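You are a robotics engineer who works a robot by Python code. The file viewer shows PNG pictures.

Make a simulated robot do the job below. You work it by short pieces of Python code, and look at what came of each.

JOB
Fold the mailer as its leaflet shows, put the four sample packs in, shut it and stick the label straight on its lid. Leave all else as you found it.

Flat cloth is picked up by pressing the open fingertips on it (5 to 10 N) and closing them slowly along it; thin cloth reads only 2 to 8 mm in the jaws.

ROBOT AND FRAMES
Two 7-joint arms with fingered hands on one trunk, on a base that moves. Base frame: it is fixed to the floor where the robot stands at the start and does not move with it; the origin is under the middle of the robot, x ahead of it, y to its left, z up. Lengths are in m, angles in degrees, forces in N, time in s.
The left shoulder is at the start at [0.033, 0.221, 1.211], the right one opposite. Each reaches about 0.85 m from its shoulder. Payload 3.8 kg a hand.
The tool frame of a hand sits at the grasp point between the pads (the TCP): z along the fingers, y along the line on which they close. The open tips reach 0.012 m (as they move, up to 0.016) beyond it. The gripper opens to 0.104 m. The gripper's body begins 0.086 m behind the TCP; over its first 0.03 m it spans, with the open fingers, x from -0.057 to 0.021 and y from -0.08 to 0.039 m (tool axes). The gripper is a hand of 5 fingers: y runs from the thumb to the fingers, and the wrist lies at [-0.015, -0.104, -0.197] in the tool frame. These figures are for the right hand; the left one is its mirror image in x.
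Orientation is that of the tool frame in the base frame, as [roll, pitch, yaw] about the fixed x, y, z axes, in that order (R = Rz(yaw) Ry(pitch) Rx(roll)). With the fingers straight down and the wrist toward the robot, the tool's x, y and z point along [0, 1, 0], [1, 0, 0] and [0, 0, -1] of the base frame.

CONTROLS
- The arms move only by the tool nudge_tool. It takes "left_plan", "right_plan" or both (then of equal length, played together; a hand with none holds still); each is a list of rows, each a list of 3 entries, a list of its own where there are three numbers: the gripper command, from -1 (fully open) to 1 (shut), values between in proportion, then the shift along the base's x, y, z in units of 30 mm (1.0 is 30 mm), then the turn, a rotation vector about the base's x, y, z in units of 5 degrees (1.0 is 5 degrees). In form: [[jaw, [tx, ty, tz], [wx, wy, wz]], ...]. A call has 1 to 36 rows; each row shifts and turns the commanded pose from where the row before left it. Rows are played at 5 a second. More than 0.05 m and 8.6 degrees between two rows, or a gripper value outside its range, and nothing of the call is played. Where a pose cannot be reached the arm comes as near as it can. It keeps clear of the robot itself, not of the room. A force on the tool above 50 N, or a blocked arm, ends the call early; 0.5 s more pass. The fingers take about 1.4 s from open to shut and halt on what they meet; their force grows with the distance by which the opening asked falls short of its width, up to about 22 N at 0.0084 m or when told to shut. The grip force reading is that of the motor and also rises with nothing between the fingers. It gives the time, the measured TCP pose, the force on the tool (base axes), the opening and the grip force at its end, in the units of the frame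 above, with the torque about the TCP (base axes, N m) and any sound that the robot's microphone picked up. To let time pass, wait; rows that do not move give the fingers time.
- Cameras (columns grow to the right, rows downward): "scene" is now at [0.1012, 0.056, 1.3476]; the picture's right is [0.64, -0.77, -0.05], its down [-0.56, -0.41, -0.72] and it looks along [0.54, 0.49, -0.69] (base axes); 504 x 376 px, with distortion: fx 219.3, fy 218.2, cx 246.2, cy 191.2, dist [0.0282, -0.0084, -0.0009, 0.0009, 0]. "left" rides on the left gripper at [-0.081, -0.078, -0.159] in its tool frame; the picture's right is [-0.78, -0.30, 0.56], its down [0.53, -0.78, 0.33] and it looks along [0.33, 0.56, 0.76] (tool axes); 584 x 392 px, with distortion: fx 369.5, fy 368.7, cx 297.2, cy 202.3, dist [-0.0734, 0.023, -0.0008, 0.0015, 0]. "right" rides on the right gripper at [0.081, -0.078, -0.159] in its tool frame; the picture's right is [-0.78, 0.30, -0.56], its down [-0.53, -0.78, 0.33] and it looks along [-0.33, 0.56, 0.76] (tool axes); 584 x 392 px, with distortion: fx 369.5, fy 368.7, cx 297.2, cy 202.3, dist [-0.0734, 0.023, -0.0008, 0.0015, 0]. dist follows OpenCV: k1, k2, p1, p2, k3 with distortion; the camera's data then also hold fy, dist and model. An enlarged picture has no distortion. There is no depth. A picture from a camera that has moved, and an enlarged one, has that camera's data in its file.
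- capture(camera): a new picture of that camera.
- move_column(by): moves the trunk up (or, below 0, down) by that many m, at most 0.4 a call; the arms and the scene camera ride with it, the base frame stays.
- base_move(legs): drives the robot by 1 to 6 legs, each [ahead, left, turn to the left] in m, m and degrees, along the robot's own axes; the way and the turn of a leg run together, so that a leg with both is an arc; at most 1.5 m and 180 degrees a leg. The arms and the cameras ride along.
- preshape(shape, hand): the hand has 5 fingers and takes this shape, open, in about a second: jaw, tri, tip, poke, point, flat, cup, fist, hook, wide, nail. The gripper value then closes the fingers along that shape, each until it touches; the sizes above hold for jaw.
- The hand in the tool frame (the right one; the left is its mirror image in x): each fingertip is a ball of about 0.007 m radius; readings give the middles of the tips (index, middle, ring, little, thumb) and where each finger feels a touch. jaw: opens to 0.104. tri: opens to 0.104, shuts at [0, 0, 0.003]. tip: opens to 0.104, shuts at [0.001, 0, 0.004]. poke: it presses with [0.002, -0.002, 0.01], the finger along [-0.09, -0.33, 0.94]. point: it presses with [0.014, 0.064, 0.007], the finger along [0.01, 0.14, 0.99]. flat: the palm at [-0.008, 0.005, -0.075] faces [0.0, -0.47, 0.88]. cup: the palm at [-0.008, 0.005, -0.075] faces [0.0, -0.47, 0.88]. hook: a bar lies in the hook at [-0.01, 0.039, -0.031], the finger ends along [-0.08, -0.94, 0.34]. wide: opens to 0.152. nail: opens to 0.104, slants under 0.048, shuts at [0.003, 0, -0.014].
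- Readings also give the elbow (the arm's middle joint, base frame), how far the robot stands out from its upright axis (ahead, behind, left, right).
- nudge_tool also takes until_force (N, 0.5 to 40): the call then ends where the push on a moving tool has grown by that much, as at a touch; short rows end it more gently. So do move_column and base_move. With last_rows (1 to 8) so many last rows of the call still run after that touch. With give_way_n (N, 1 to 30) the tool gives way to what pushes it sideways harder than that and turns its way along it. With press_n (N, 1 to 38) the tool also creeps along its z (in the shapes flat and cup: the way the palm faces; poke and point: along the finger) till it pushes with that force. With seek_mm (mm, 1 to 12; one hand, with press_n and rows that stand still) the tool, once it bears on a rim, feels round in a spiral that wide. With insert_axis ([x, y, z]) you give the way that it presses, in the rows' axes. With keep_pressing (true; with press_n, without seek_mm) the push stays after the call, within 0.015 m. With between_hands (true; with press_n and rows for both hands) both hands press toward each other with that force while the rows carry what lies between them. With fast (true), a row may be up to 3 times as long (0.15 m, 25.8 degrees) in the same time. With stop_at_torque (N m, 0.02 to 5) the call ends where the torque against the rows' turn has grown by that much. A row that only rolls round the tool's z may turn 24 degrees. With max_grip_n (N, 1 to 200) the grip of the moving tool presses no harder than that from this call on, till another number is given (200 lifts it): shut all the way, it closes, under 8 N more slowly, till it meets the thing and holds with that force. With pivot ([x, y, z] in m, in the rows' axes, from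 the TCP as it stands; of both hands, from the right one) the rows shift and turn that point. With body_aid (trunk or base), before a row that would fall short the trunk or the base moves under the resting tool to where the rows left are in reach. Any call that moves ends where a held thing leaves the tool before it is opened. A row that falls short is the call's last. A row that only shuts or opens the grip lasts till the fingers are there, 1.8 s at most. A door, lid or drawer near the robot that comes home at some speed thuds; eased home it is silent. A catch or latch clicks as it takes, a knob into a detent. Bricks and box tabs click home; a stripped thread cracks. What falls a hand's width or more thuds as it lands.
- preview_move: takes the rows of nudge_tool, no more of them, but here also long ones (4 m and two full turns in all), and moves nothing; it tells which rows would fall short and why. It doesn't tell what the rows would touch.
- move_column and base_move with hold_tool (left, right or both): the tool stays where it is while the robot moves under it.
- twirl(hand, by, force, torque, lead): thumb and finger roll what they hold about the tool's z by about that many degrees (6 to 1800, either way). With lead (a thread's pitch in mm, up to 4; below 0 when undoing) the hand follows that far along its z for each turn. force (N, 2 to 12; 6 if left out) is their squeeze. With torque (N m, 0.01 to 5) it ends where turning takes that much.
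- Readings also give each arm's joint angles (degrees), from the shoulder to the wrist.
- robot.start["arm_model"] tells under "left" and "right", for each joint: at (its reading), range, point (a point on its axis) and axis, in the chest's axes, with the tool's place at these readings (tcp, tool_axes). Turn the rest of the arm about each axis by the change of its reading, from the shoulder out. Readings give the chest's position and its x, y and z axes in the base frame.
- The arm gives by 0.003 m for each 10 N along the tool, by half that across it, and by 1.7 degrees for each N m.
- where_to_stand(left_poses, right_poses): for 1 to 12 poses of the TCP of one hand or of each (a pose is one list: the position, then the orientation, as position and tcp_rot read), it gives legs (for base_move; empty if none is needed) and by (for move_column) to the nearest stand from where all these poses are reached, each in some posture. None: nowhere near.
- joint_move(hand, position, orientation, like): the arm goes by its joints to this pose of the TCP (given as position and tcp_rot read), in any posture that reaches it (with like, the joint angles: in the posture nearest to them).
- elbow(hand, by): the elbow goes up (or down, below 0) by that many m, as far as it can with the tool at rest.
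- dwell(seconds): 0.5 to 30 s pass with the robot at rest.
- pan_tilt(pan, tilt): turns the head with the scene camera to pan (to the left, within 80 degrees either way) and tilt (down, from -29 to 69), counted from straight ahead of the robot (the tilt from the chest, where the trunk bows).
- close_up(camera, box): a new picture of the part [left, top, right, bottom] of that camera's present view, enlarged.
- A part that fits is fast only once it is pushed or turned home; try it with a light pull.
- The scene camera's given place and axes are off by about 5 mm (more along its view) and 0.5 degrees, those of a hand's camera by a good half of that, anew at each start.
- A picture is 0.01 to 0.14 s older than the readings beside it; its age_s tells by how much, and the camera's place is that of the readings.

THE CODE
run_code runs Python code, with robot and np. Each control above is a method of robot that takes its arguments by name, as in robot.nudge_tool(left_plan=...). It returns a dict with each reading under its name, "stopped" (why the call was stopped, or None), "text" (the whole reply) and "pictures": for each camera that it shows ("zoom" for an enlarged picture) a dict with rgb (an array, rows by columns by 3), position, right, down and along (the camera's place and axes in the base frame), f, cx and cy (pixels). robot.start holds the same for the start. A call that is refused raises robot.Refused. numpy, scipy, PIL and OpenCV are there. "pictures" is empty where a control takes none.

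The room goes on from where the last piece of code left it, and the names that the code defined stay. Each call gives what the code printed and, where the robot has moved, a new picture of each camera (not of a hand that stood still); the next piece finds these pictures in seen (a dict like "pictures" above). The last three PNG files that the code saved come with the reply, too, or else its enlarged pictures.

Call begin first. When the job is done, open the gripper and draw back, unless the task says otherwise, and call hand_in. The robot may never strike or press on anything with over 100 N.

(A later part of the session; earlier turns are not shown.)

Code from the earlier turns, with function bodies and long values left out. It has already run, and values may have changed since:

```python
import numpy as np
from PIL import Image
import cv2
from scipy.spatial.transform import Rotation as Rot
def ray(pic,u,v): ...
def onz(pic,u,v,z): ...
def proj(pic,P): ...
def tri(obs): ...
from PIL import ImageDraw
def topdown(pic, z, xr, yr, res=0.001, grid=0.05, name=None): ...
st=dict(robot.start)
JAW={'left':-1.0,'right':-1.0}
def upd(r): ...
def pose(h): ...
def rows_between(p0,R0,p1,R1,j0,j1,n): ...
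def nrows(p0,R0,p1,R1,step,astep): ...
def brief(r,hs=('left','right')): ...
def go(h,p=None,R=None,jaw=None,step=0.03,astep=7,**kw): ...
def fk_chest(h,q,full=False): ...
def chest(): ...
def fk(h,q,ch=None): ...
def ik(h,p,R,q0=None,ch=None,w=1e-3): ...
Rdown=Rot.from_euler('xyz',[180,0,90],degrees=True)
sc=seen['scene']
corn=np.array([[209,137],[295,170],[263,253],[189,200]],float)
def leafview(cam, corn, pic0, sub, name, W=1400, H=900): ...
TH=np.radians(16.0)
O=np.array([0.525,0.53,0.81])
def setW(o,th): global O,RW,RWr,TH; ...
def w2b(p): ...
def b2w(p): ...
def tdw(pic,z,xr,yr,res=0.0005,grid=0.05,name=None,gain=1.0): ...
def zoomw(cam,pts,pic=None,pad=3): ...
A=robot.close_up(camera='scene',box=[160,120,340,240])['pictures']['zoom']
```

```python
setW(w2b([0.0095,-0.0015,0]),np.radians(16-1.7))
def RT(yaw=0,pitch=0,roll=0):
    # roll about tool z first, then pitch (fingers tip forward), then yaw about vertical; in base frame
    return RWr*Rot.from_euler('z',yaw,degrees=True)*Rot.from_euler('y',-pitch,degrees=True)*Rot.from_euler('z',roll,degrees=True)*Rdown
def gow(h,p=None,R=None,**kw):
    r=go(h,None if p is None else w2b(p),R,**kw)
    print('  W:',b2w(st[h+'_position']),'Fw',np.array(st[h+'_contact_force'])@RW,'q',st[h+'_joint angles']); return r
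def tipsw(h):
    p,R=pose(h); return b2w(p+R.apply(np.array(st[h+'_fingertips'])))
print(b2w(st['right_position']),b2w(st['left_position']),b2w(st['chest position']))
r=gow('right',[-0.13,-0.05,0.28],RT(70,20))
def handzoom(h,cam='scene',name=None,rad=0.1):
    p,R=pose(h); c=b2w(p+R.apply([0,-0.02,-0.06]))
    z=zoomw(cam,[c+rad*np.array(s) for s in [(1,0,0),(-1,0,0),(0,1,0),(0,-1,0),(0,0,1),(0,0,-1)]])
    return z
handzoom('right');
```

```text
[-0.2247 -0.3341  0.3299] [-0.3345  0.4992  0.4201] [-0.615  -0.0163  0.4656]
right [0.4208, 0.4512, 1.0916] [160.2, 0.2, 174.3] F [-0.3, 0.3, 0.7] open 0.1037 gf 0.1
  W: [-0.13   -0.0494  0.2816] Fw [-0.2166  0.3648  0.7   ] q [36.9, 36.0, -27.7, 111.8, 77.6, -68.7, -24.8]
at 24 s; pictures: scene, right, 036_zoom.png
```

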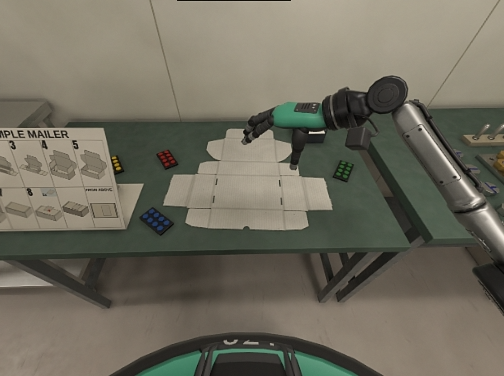

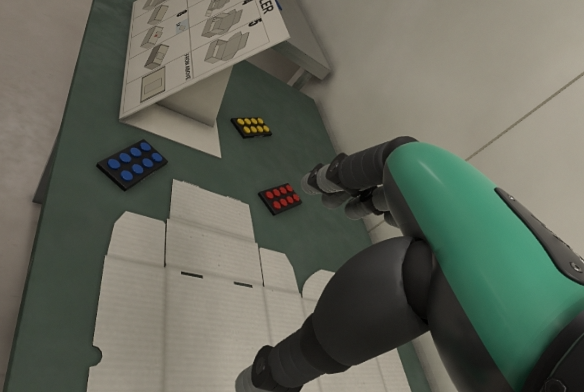

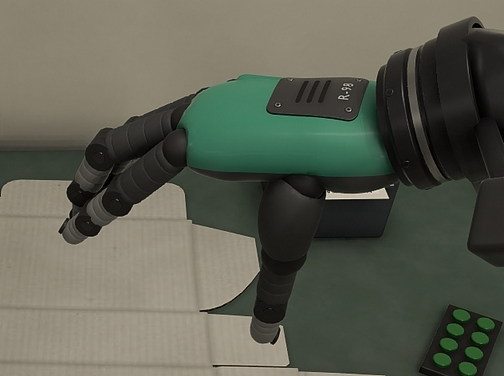

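```python
Rs=RWr*Rot.from_euler('y',40,degrees=True)*RWr.inv()*RT(90,0)
print(ik('right',w2b([-0.13,0.0,0.28]),Rs))
r=gow('right',[-0.13,0.0,0.28],Rs)
SH={}
def jawrow(h,j,n=1,**kw):
    r=upd(robot.nudge_tool(**{h+'_plan':[[j,[0,0,0],[0,0,0]]]*n},**kw)); JAW[h]=j; return r
def shape(h,s):
    r=upd(robot.preshape(shape=s,hand=h)); JAW[h]=-1.0; return r
def sheet(ims,name,cols=3,labels=None):
    w,hh=ims[0].shape[1],ims[0].shape[0]
    I=Image.new('RGB',(w*cols,hh*((len(ims)+cols-1)//cols)))
    for i,im in enumerate(ims):
        J=Image.fromarray(im).resize((w,hh))
        if labels: ImageDraw.Draw(J).text((5,5),str(labels[i]),fill=(255,0,0))
        I.paste(J,((i%cols)*w,(i//cols)*hh))
    I.save(name)
ims=[];lab=[]
for s,js in [('jaw',(-1,0,1)),('nail',(-1,0.2,1)),('tip',(-1,0,1))]:
    shape('right',s)
    for j in js:
        r=jawrow('right',j); z=handzoom('right',rad=0.085); SH[s,j]=(z,dict(st)); ims.append(z['rgb']); lab.append((s,j))
        print(s,j,r['right_opening'],r['right_fingertips'])
sheet(ims,'s1.png',3,lab)
```

```text
(array([  67.6356,    3.4375,  -36.1678,   46.5191,   89.609 , -110.3943,  -33.4908]), np.float64(0.005530061888727747), np.float64(0.005673864316482326))
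right [0.4093, 0.5001, 1.0884] [179.9, -40.5, -165.7] F [-0.8, 0.2, -0.3] open 0.1037 gf 0.1
  W: [-0.129   0.0008  0.2784] Fw [-0.7258  0.3914 -0.3   ] q [70.7, 6.7, -46.2, 46.0, 99.7, -106.6, -33.9]
jaw -1 0.1037 [[0.0059, 0.0583, 0.0026], [-0.0099, 0.0584, 0.005], [-0.0289, 0.0597, -0.0005], [-0.0431, 0.0564, -0.0188], [-0.0001, -0.0598, 0.0017]]
jaw 0 0.0514 [[0.0059, 0.0323, 0.0041], [-0.0108, 0.0326, 0.0037], [-0.027, 0.0346, 0.0001], [-0.0429, 0.0356, -0.0121], [0.0002, -0.0343, 0.0028]]
jaw 1 0.0 [[0.0061, 0.0032, 0.0035], [-0.0107, 0.0021, 0.0033], [-0.0267, 0.004, -0.0004], [-0.0417, 0.0046, -0.0119], [-0.0004, -0.0059, 0.003]]
nail -1 0.0975 [[0.0, 0.0573, 0.0031], [-0.0089, -0.0035, -0.0473], [-0.0248, -0.0078, -0.0552], [-0.0366, -0.0096, -0.0622], [0.0006, -0.0591, 0.0023]]
nail 0.2 0.0429 [[0.0008, 0.0283, -0.0144], [-0.0089, -0.0035, -0.0473], [-0.0249, -0.0075, -0.0556], [-0.0366, -0.0096, -0.0622], [0.0013, -0.0282, -0.0154]]
nail 1 0.0001 [[0.0045, 0.0054, -0.0126], [-0.0089, -0.0044, -0.0467], [-0.0249, -0.0075, -0.0556], [-0.0366, -0.0096, -0.0622], [0.0021, -0.007, -0.0144]]
tip -1 0.0928 [[0.0002, 0.0576, 0.0022], [-0.0089, -0.0032, -0.0475], [-0.0252, -0.0073, -0.0547], [-0.0353, -0.0076, -0.0628], [-0.0001, -0.0591, 0.0019]]
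tip 0 0.0525 [[0.0, 0.0335, 0.004], [-0.0089, -0.0032, -0.0475], [-0.0252, -0.0073, -0.0547], [-0.0353, -0.0076, -0.0628], [-0.0001, -0.034, 0.0033]]
tip 1 0.0 [[0.0024, 0.0055, 0.004], [-0.0092, -0.0036, -0.0499], [-0.0248, -0.0067, -0.0581], [-0.0359, -0.0077, -0.0644], [-0.0006, -0.0031, 0.002]]
at 43 s; pictures: scene, right, s1.png
```

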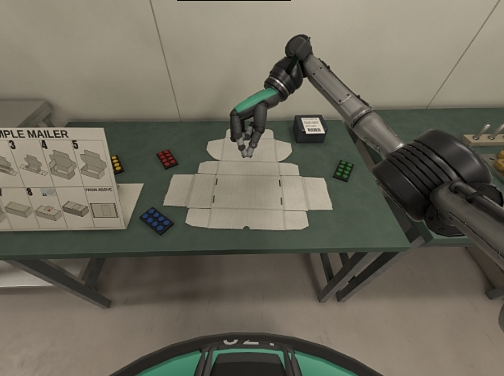

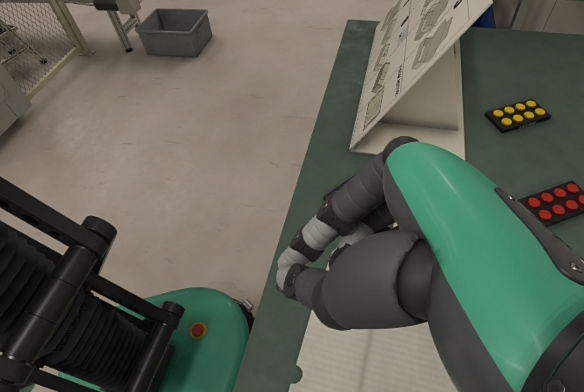

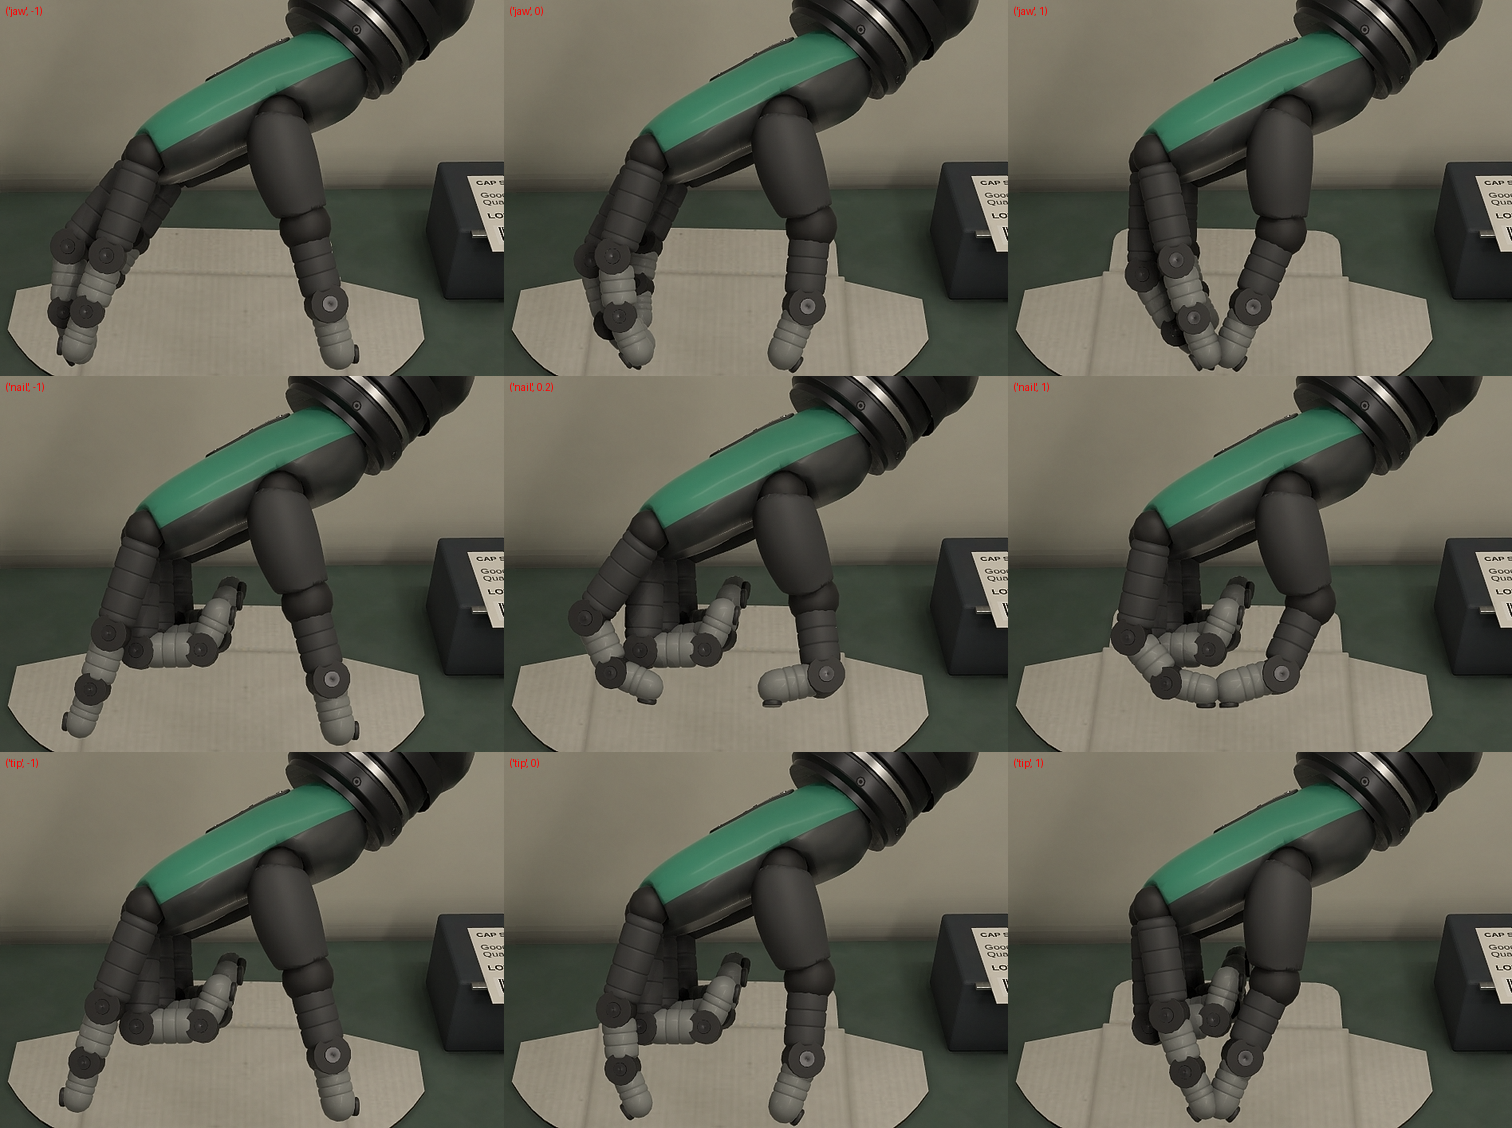

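```python
ims=[];lab=[]
for s,js in [('poke',(-1,)),('point',(-1,1)),('flat',(-1,0,1)),('hook',(-1,0,1)),('wide',(-1,-0.5)),('fist',(-1,))]:
    shape('right',s)
    for j in js:
        r=jawrow('right',j); z=handzoom('right',rad=0.11); SH[s,j]=(z,dict(st)); ims.append(z['rgb']); lab.append((s,j))
        print(s,j,r['right_opening'],r['right_fingertips'])
sheet(ims,'s2.png',3,lab)
```

```text
poke -1 0.0 [[0.0022, 0.0012, 0.0032], [-0.0096, -0.0032, -0.0473], [-0.0249, -0.0069, -0.0544], [-0.0379, -0.0092, -0.0613], [0.0056, -0.003, -0.041]]
point -1 0.0 [[0.014, 0.0625, 0.0], [-0.0087, -0.0074, -0.0571], [-0.0256, -0.0103, -0.0627], [-0.0368, -0.0101, -0.0665], [0.0177, 0.0303, -0.0266]]
point 1 0.0 [[0.014, 0.0625, 0.0], [-0.009, -0.0066, -0.0582], [-0.0251, -0.0102, -0.0633], [-0.0365, -0.01, -0.067], [0.0177, 0.0303, -0.0266]]
flat -1 0.0961 [[0.0119, 0.0967, -0.0254], [-0.011, 0.106, -0.0195], [-0.0331, 0.0965, -0.0239], [-0.0559, 0.0748, -0.0362], [0.0414, 0.0562, -0.047]]
flat 0 0.0961 [[0.0119, 0.0967, -0.0254], [-0.011, 0.106, -0.0195], [-0.0331, 0.0965, -0.0239], [-0.0559, 0.0748, -0.0362], [0.0395, 0.0576, -0.0471]]
flat 1 0.0961 [[0.0119, 0.0967, -0.0254], [-0.011, 0.106, -0.0195], [-0.0331, 0.0965, -0.0239], [-0.0559, 0.0748, -0.0362], [0.0395, 0.0576, -0.0471]]
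hook -1 0.04 [[0.0081, 0.0329, -0.0153], [-0.011, 0.0372, -0.011], [-0.0295, 0.0312, -0.0161], [-0.046, 0.0216, -0.03], [0.0489, 0.0483, -0.042]]
hook 0 0.0207 [[0.0078, 0.0116, -0.0329], [-0.0103, 0.0124, -0.0284], [-0.0273, 0.0091, -0.0331], [-0.0449, 0.005, -0.0446], [0.0467, 0.0495, -0.0423]]
hook 1 0.0012 [[0.0073, 0.0022, -0.0548], [-0.0101, 0.0029, -0.0529], [-0.0266, 0.0001, -0.0562], [-0.0447, -0.002, -0.0603], [0.0397, 0.0525, -0.0438]]
wide -1 0.152 [[0.0059, 0.0824, -0.0134], [-0.0115, 0.0831, -0.013], [-0.0278, 0.0838, -0.0165], [-0.0452, 0.0751, -0.0351], [0.0012, -0.084, -0.0153]]
wide -0.5 0.1135 [[0.0056, 0.0631, -0.0005], [-0.0109, 0.0643, 0.0007], [-0.0277, 0.0644, -0.0017], [-0.043, 0.0601, -0.0208], [-0.0001, -0.0653, -0.0016]]
fist -1 0.0963 [[0.0071, -0.005, -0.0575], [-0.0103, -0.0068, -0.0573], [-0.0255, -0.0086, -0.0634], [-0.0366, -0.0106, -0.0663], [0.0209, 0.0176, -0.019]]
at 70 s; pictures: scene, right, s2.png
```

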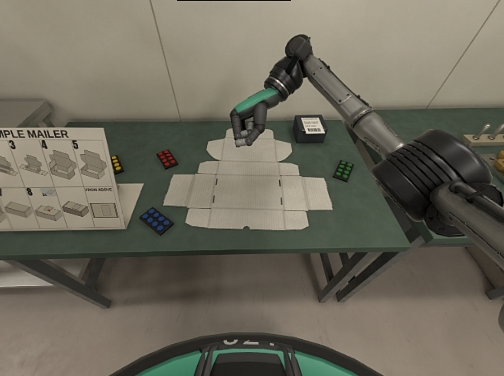

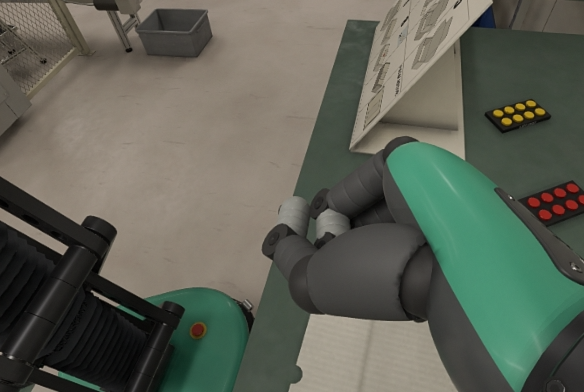

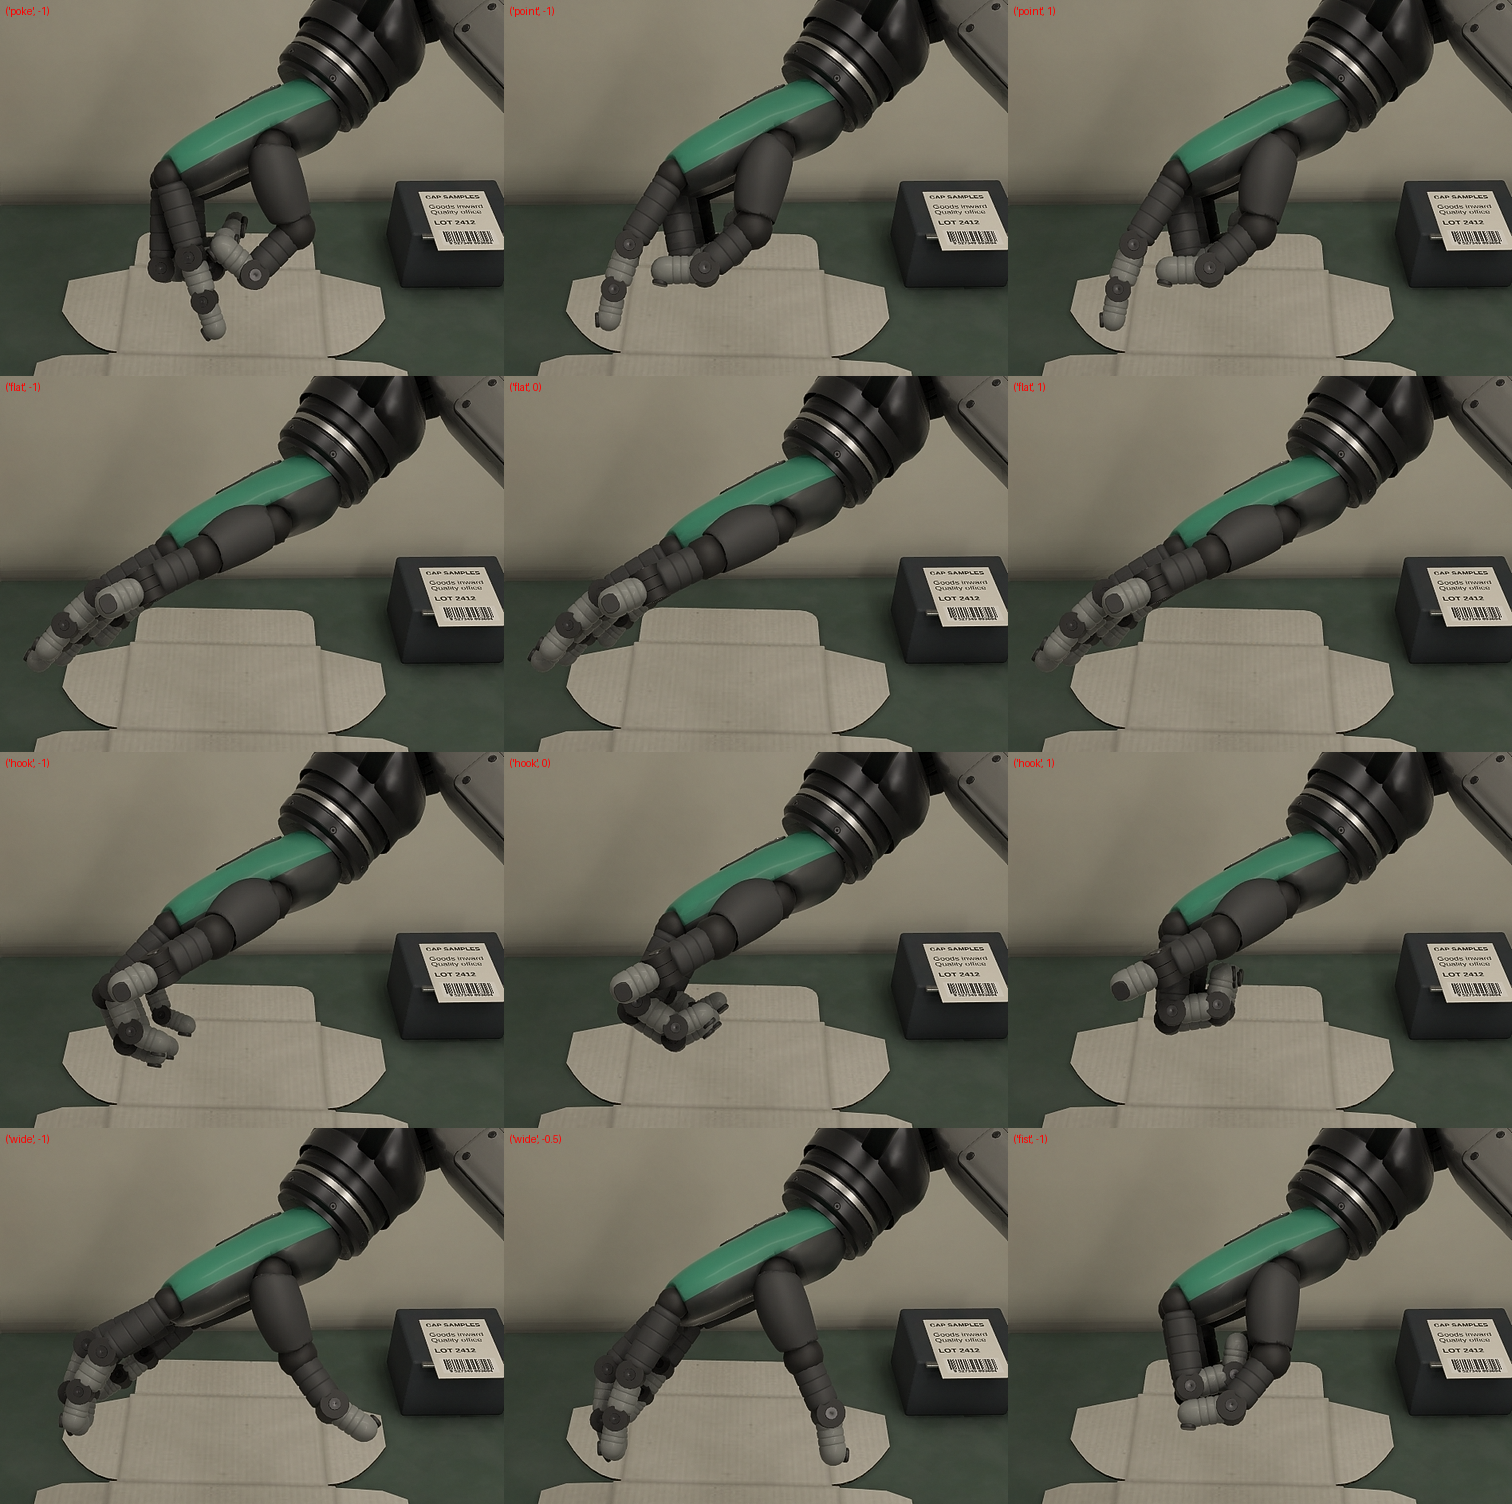

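```python
r=gow('right',[-0.15,-0.25,0.15],RT(45,0))
shape('right','poke')
def touch(h,d,dist,f=2.0,step=0.003,**kw):
    d=np.array(d,float); d/=np.linalg.norm(d); db=RW@d
    n=int(np.ceil(dist/step)); n=min(n,36); s=dist/n
    r=upd(robot.nudge_tool(**{h+'_plan':[[JAW[h],(db*s/0.03).tolist(),[0,0,0]]]*n},until_force=f,**kw))
    print('touch',r['stopped'],'W',b2w(r[h+'_position']),'F',np.array(r[h+'_contact_force'])@RW,'tips',tipsw(h)[[0,4]].tolist() if False else tipsw(h)[0]); return r
r=gow('right',[-0.15,-0.25,0.035],RT(45,0))
r=touch('right',[0,0,-1],0.04,2.0,0.002); print(r['text'])
```

```text
right [0.452, 0.2528, 0.9606] [179.8, 0.3, 149.4] F [-0.1, -0.3, -0.2] open 0.0963 gf 0.1
  W: [-0.1487 -0.2494  0.1506] Fw [-0.171 -0.266 -0.2  ] q [27.2, 71.5, -37.8, 114.4, 76.5, -50.2, -11.1]
right [0.4512, 0.2537, 0.8441] [-179.9, -0.1, 149.3] F [-0.7, 0.7, -0.7] open 0.0 gf 0.0
  W: [-0.1493 -0.2483  0.0341] Fw [-0.5054  0.8512 -0.7   ] q [20.9, 62.3, -43.8, 102.3, 70.1, -40.2, -18.2]
touch stopped in row 20 (right hand): the force on the tool changed by as much as was asked; the commanded pose now lies on the row's line, as far along as the tool got W [-0.1506 -0.2513  0.0013] F [-0.2128  1.1894  0.4   ] tips [-0.1515 -0.2494 -0.0022]
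clock: 79.3
left_position: [0.0882, 0.9331, 1.2293]
left_tcp_rot: [-179.9, 0.0, 106.1]
left_contact_force: [0.1, 0.7, 0.2]
left_torque: [0.01, -0.03, 0.03]
left_opening: 0.1037
left_gripper_force: 0.0
left_shape: jaw
left_fingertips: [[-0.0063, 0.0588, 0.0026], [0.0107, 0.0588, 0.0033], [0.0279, 0.0608, 0.0007], [0.0427, 0.0572, -0.0195], [0.0003, -0.0589, 0.0013]]
left_joint angles: [-23.4, 61.0, 77.1, 118.0, 83.7, -106.4, -0.4]
left_elbow: [-0.1968, 0.8322, 1.1665]
right_position: [0.4507, 0.2505, 0.8113]
right_tcp_rot: [-180.0, 0.0, 149.2]
right_contact_force: [-0.5, 1.1, 0.4]
right_torque: [0.01, 0.04, -0.01]
right_opening: 0.0
right_gripper_force: 0.2
right_shape: poke
right_fingertips: [[0.002, 0.0007, 0.0035], [-0.0092, -0.0045, -0.0469], [-0.0253, -0.0069, -0.0543], [-0.0366, -0.0098, -0.0618], [0.0062, -0.0032, -0.041]]
right_touch: [[0.0052, 0.0039, 0.011], -, -, -, -]
right_joint angles: [19.9, 59.1, -45.2, 97.4, 69.7, -37.4, -21.7]
right_elbow: [0.1753, -0.0498, 1.1208]
right joints allow a turn about the tool's z of: [240.0, -160.0]
trunk travel left (down, up): [-0.346, 0.11]
robot x, y, heading: [-0.04, 0.3741, 16.0]
stands out: [0.497, 0.362, 0.57, 0.537]
chest position: [-0.0575, 0.3637, 1.2756]
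chest axes: [[0.96, 0.2779, -0.0334], [-0.2781, 0.9606, -0.0001], [0.0321, 0.0094, 0.9994]]
head pan, tilt: [0.0, 48.0]
stopped in row 20 (right hand): the force on the tool changed by as much as was asked; the commanded pose now lies on the row's line, as far along as the tool got
at 79 s; pictures: scene, right
```

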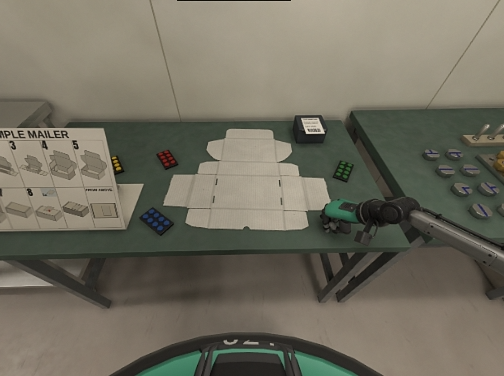

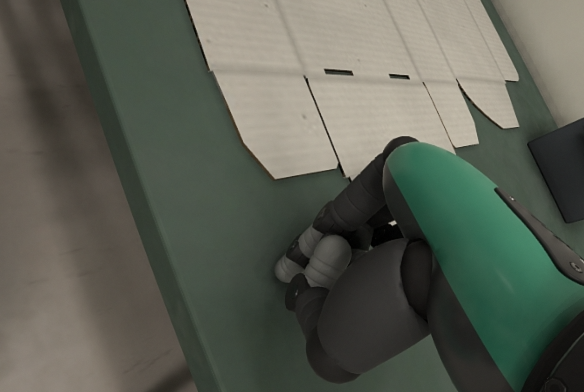

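```python
setW([O[0],O[1],0.80],TH)
z1=robot.close_up(camera='right',box=[220,90,380,200])['pictures']['zoom']
z2=robot.close_up(camera='right',box=[400,50,560,170])['pictures']['zoom']
z3=robot.close_up(camera='right',box=[170,0,330,110])['pictures']['zoom']
```

```text
at 79 s; pictures: 118_zoom.png, 119_zoom.png, 120_zoom.png
```

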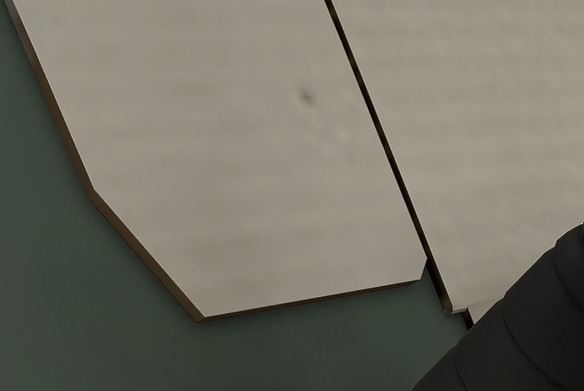

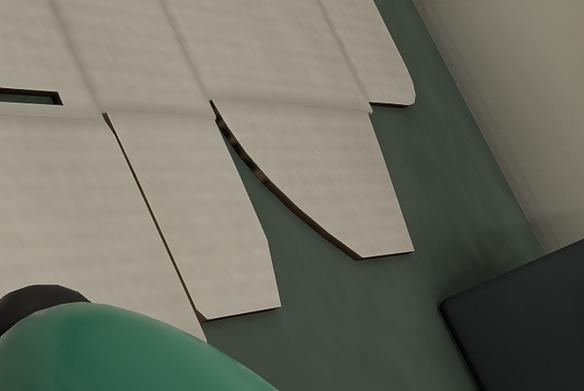

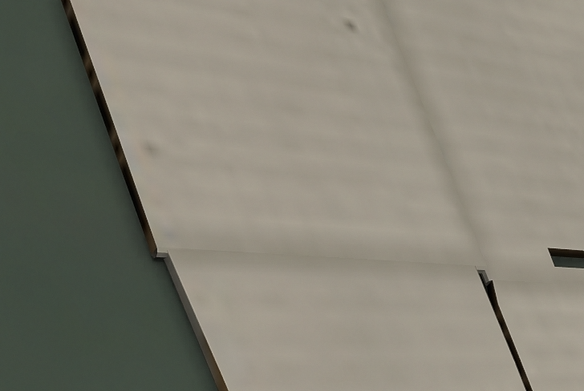

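```python
r=gow('right',[-0.15,-0.25,0.12])
def toolview(key,x0=0.004,res=0.0004,yr=(-0.13,0.12),zr=(-0.18,0.02)):
    z,s=SH[key]; p=np.array(s['right_position']); R=Rot.from_euler('xyz',s['right_tcp_rot'],degrees=True)
    ys=np.arange(yr[1],yr[0],-res); zs=np.arange(zr[0],zr[1],res)
    Z,Y=np.meshgrid(zs,ys,indexing='ij')
    P=p+R.apply(np.stack([np.full(Z.size,x0),Y.ravel(),Z.ravel()],1))
    uv=proj(z,P).reshape(Z.shape+(2,)).astype(np.float32)
    im=cv2.remap(np.ascontiguousarray(z['rgb']),uv[...,0],uv[...,1],cv2.INTER_CUBIC)
    I=Image.fromarray(np.clip(im*1.5,0,255).astype(np.uint8)); D=ImageDraw.Draw(I,'RGBA')
    for y in np.arange(-0.12,0.121,0.02):
        u=(yr[1]-y)/res; D.line([u,0,u,I.height],fill=(255,255,0,70)); D.text((u,0),'%d'%round(y*1000),fill=(255,255,0))
    for zz in np.arange(-0.18,0.021,0.02):
        v=(zz-zr[0])/res; D.line([0,v,I.width,v],fill=(255,255,0,70)); D.text((0,v),'%d'%round(zz*1000),fill=(255,255,0))
    for t in s['right_fingertips']:
        u=(yr[1]-t[1])/res; v=(t[2]-zr[0])/res; D.ellipse([u-2,v-2,u+2,v+2],fill=(255,0,0))
    return np.array(I)
ks=[('jaw',-1),('jaw',1),('nail',0.2),('poke',-1),('point',-1),('flat',-1)]
sheet([toolview(k) for k in ks],'s1.png',3,ks)
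```

```text
right [0.4505, 0.2532, 0.919] [-180.0, 0.0, 149.2] F [0.0, -0.5, -0.3] open 0.0 gf 0.0
  W: [-0.1501 -0.2486  0.119 ] Fw [-0.1235 -0.4845 -0.3   ] q [23.7, 68.6, -39.2, 111.1, 73.3, -46.8, -12.8]
at 81 s; pictures: scene, right, s1.png
```

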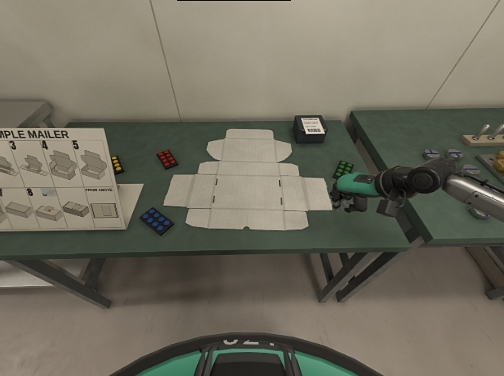

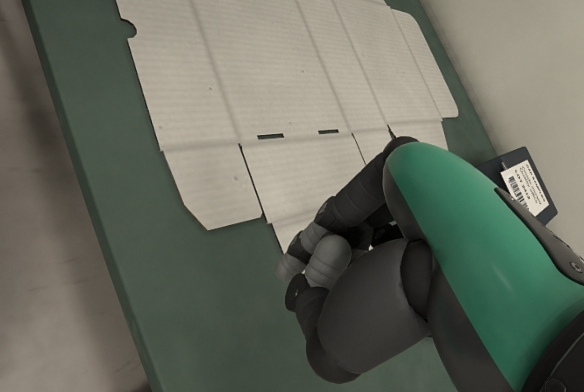

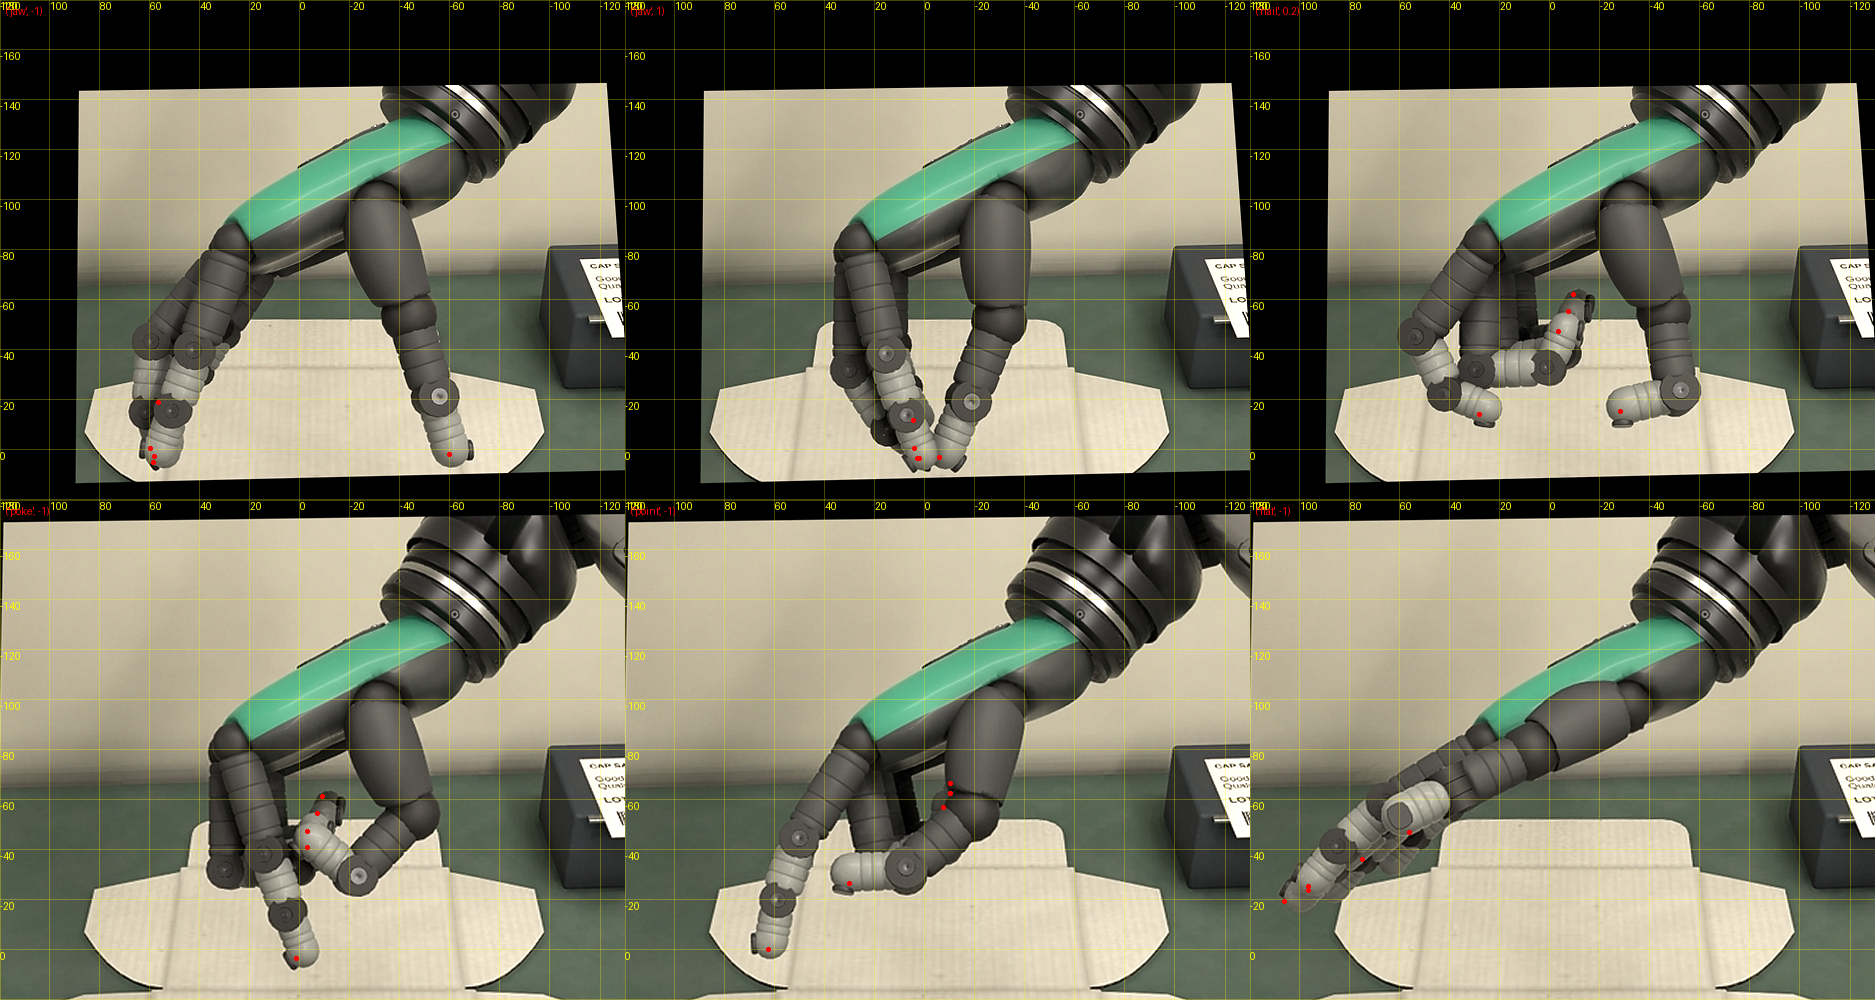

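```python
CAMP={'right':np.array([0.081,-0.078,-0.159]),'left':np.array([-0.081,-0.078,-0.159])}
def camR(h):
    pic=robot.start['pictures'][h]; R=Rot.from_euler('xyz',robot.start[h+'_tcp_rot'],degrees=True)
    return R.inv().apply(np.array([pic['right'],pic['down'],pic['along']])).T
print(camR('right'))
Rv=RWr*Rot.from_euler('y',15,degrees=True)*RWr.inv()*RT(100,20)
print(RW.T@Rv.apply(camR('right')[:,2]))
print(ik('right',w2b([-0.2,-0.3,0.2]),Rv))
r=gow('right',[-0.2,-0.3,0.2],Rv)
```

```text
[[-0.7754 -0.5354 -0.3348]
 [ 0.2961 -0.7767  0.556 ]
 [-0.5577  0.332   0.7608]]
[ 0.0514  0.8289 -0.557 ]
(array([  31.5417,   54.343 ,  -23.7039,   77.3008,  118.474 , -103.8075,  -77.2871]), np.float64(0.0024846509394202613), np.float64(0.0035782677868167606))
right [0.4163, 0.192, 1.0001] [157.4, -15.0, -155.4] F [-0.6, -0.5, 0.1] open 0.0 gf 0.1
  W: [-0.1984 -0.2995  0.2001] Fw [-0.7049 -0.3363  0.1   ] q [35.6, 57.7, -31.8, 77.0, 123.1, -100.7, -79.0]
at 83 s; pictures: scene, right
```

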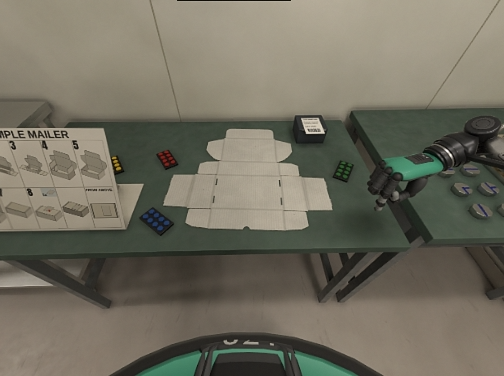

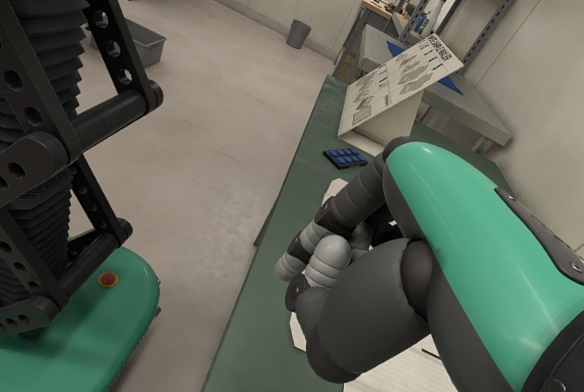

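```python
P1=seen['right']
def ony(pic,u,v,y):
    o,r_=ray(pic,u,v); o=b2w(o); r_=r_@RW; return o+r_*(y-o[1])/r_[1]
def onx(pic,u,v,x):
    o,r_=ray(pic,u,v); o=b2w(o); r_=r_@RW; return o+r_*(x-o[0])/r_[0]
def onzw(pic,u,v,z): return b2w(onz(pic,u,v,z+O[2]))
print(b2w(P1['position']))
for y in (-0.1,0,0.06,0.1): print(y,ony(P1,162,95,y),ony(P1,78,160,y),ony(P1,132,230,y),ony(P1,160,290,y))
print(onzw(P1,205,385,0),onzw(P1,330,76,0))
```

```text
[-0.2224 -0.4384  0.3339]
-0.1 [-0.3806 -0.1     0.1468] [-0.4691 -0.1     0.0095] [-0.3806 -0.1    -0.0594] [-0.3189 -0.1    -0.1506]
0 [-0.4274  0.      0.0915] [-0.5419  0.     -0.0864] [-0.4274  0.     -0.1756] [-0.3474  0.     -0.2938]
0.06 [-0.4554  0.06    0.0584] [-0.5857  0.06   -0.1439] [-0.4554  0.06   -0.2454] [-0.3645  0.06   -0.3797]
0.1 [-0.4741  0.1     0.0363] [-0.6148  0.1    -0.1822] [-0.4741  0.1    -0.2918] [-0.3759  0.1    -0.4369]
[-0.2051 -0.2731  0.    ] [-0.2628  0.8169  0.    ]
at 83 s; pictures: none, as the robot has not moved
```

```python
r=gow('right',[-0.2,-0.3,0.22],RT(45,10))
r=upd(robot.base_move(legs=[[0.14,0.005,-1.5]])); print(r['stopped'],r['robot x, y, heading'],b2w(r['chest position']),r['stands out'])
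r=upd(robot.pan_tilt(pan=0,tilt=55))
print(b2w(st['left_position']),b2w(st['right_position']))
```

```text
right [0.4129, 0.1904, 1.0209] [169.9, 0.0, 149.5] F [-0.1, -0.2, -0.1] open 0.0 gf 0.0
  W: [-0.202  -0.3002  0.2209] Fw [-0.1463 -0.1691 -0.1   ] q [11.4, 110.6, -34.9, 125.5, 138.1, -17.7, -54.7]
None [0.1002, 0.4121, 15.0] [-0.4701 -0.007   0.4762] [0.434, 0.338, 0.57, 0.573]
[-0.1806  0.5029  0.4294] [-0.0655 -0.2986  0.2197]
at 88 s; pictures: scene, right, left
```

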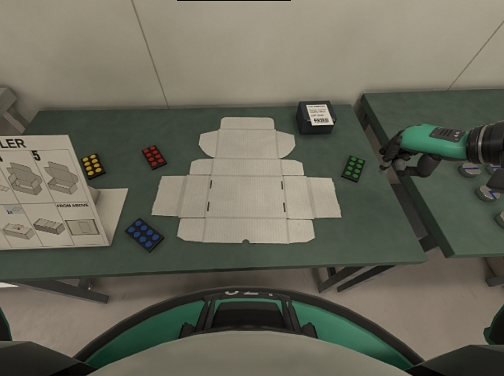

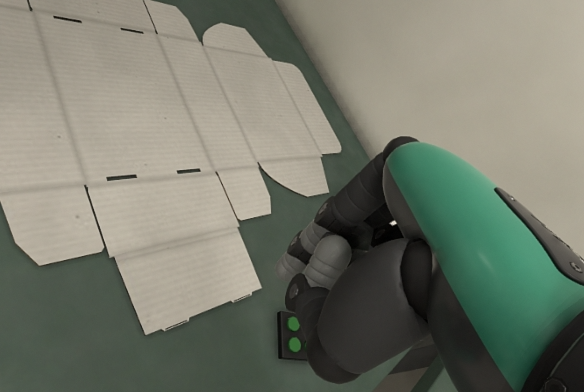

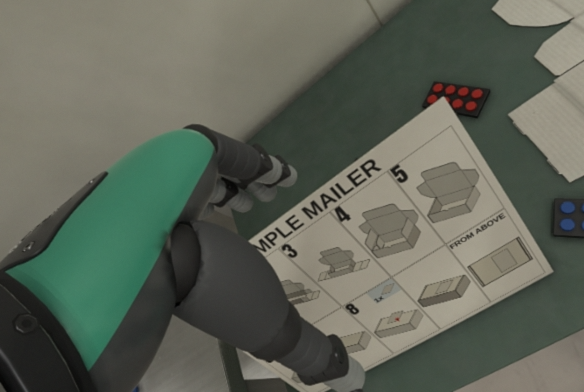

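```python
P1=seen['right']; SC1=seen['scene']
z1=robot.close_up(camera='right',box=[100,235,270,345])['pictures']['zoom']
Image.fromarray(z1['rgb']).resize((1168,784),Image.BICUBIC).save('a.png')
A=robot.close_up(camera='scene',box=[145,108,350,250])['pictures']['zoom']
ZR=robot.close_up(camera='right',box=[0,0,350,340])['pictures']['zoom']
tdw(A,0.003,(-0.2,0.4),(-0.32,0.32),name='td.png',gain=1.3);
tdw(P1,0.003,(-0.2,0.4),(-0.32,0.32),name='td2.png',gain=1.3);
```

```text
at 88 s; pictures: a.png, td.png, td2.png
```

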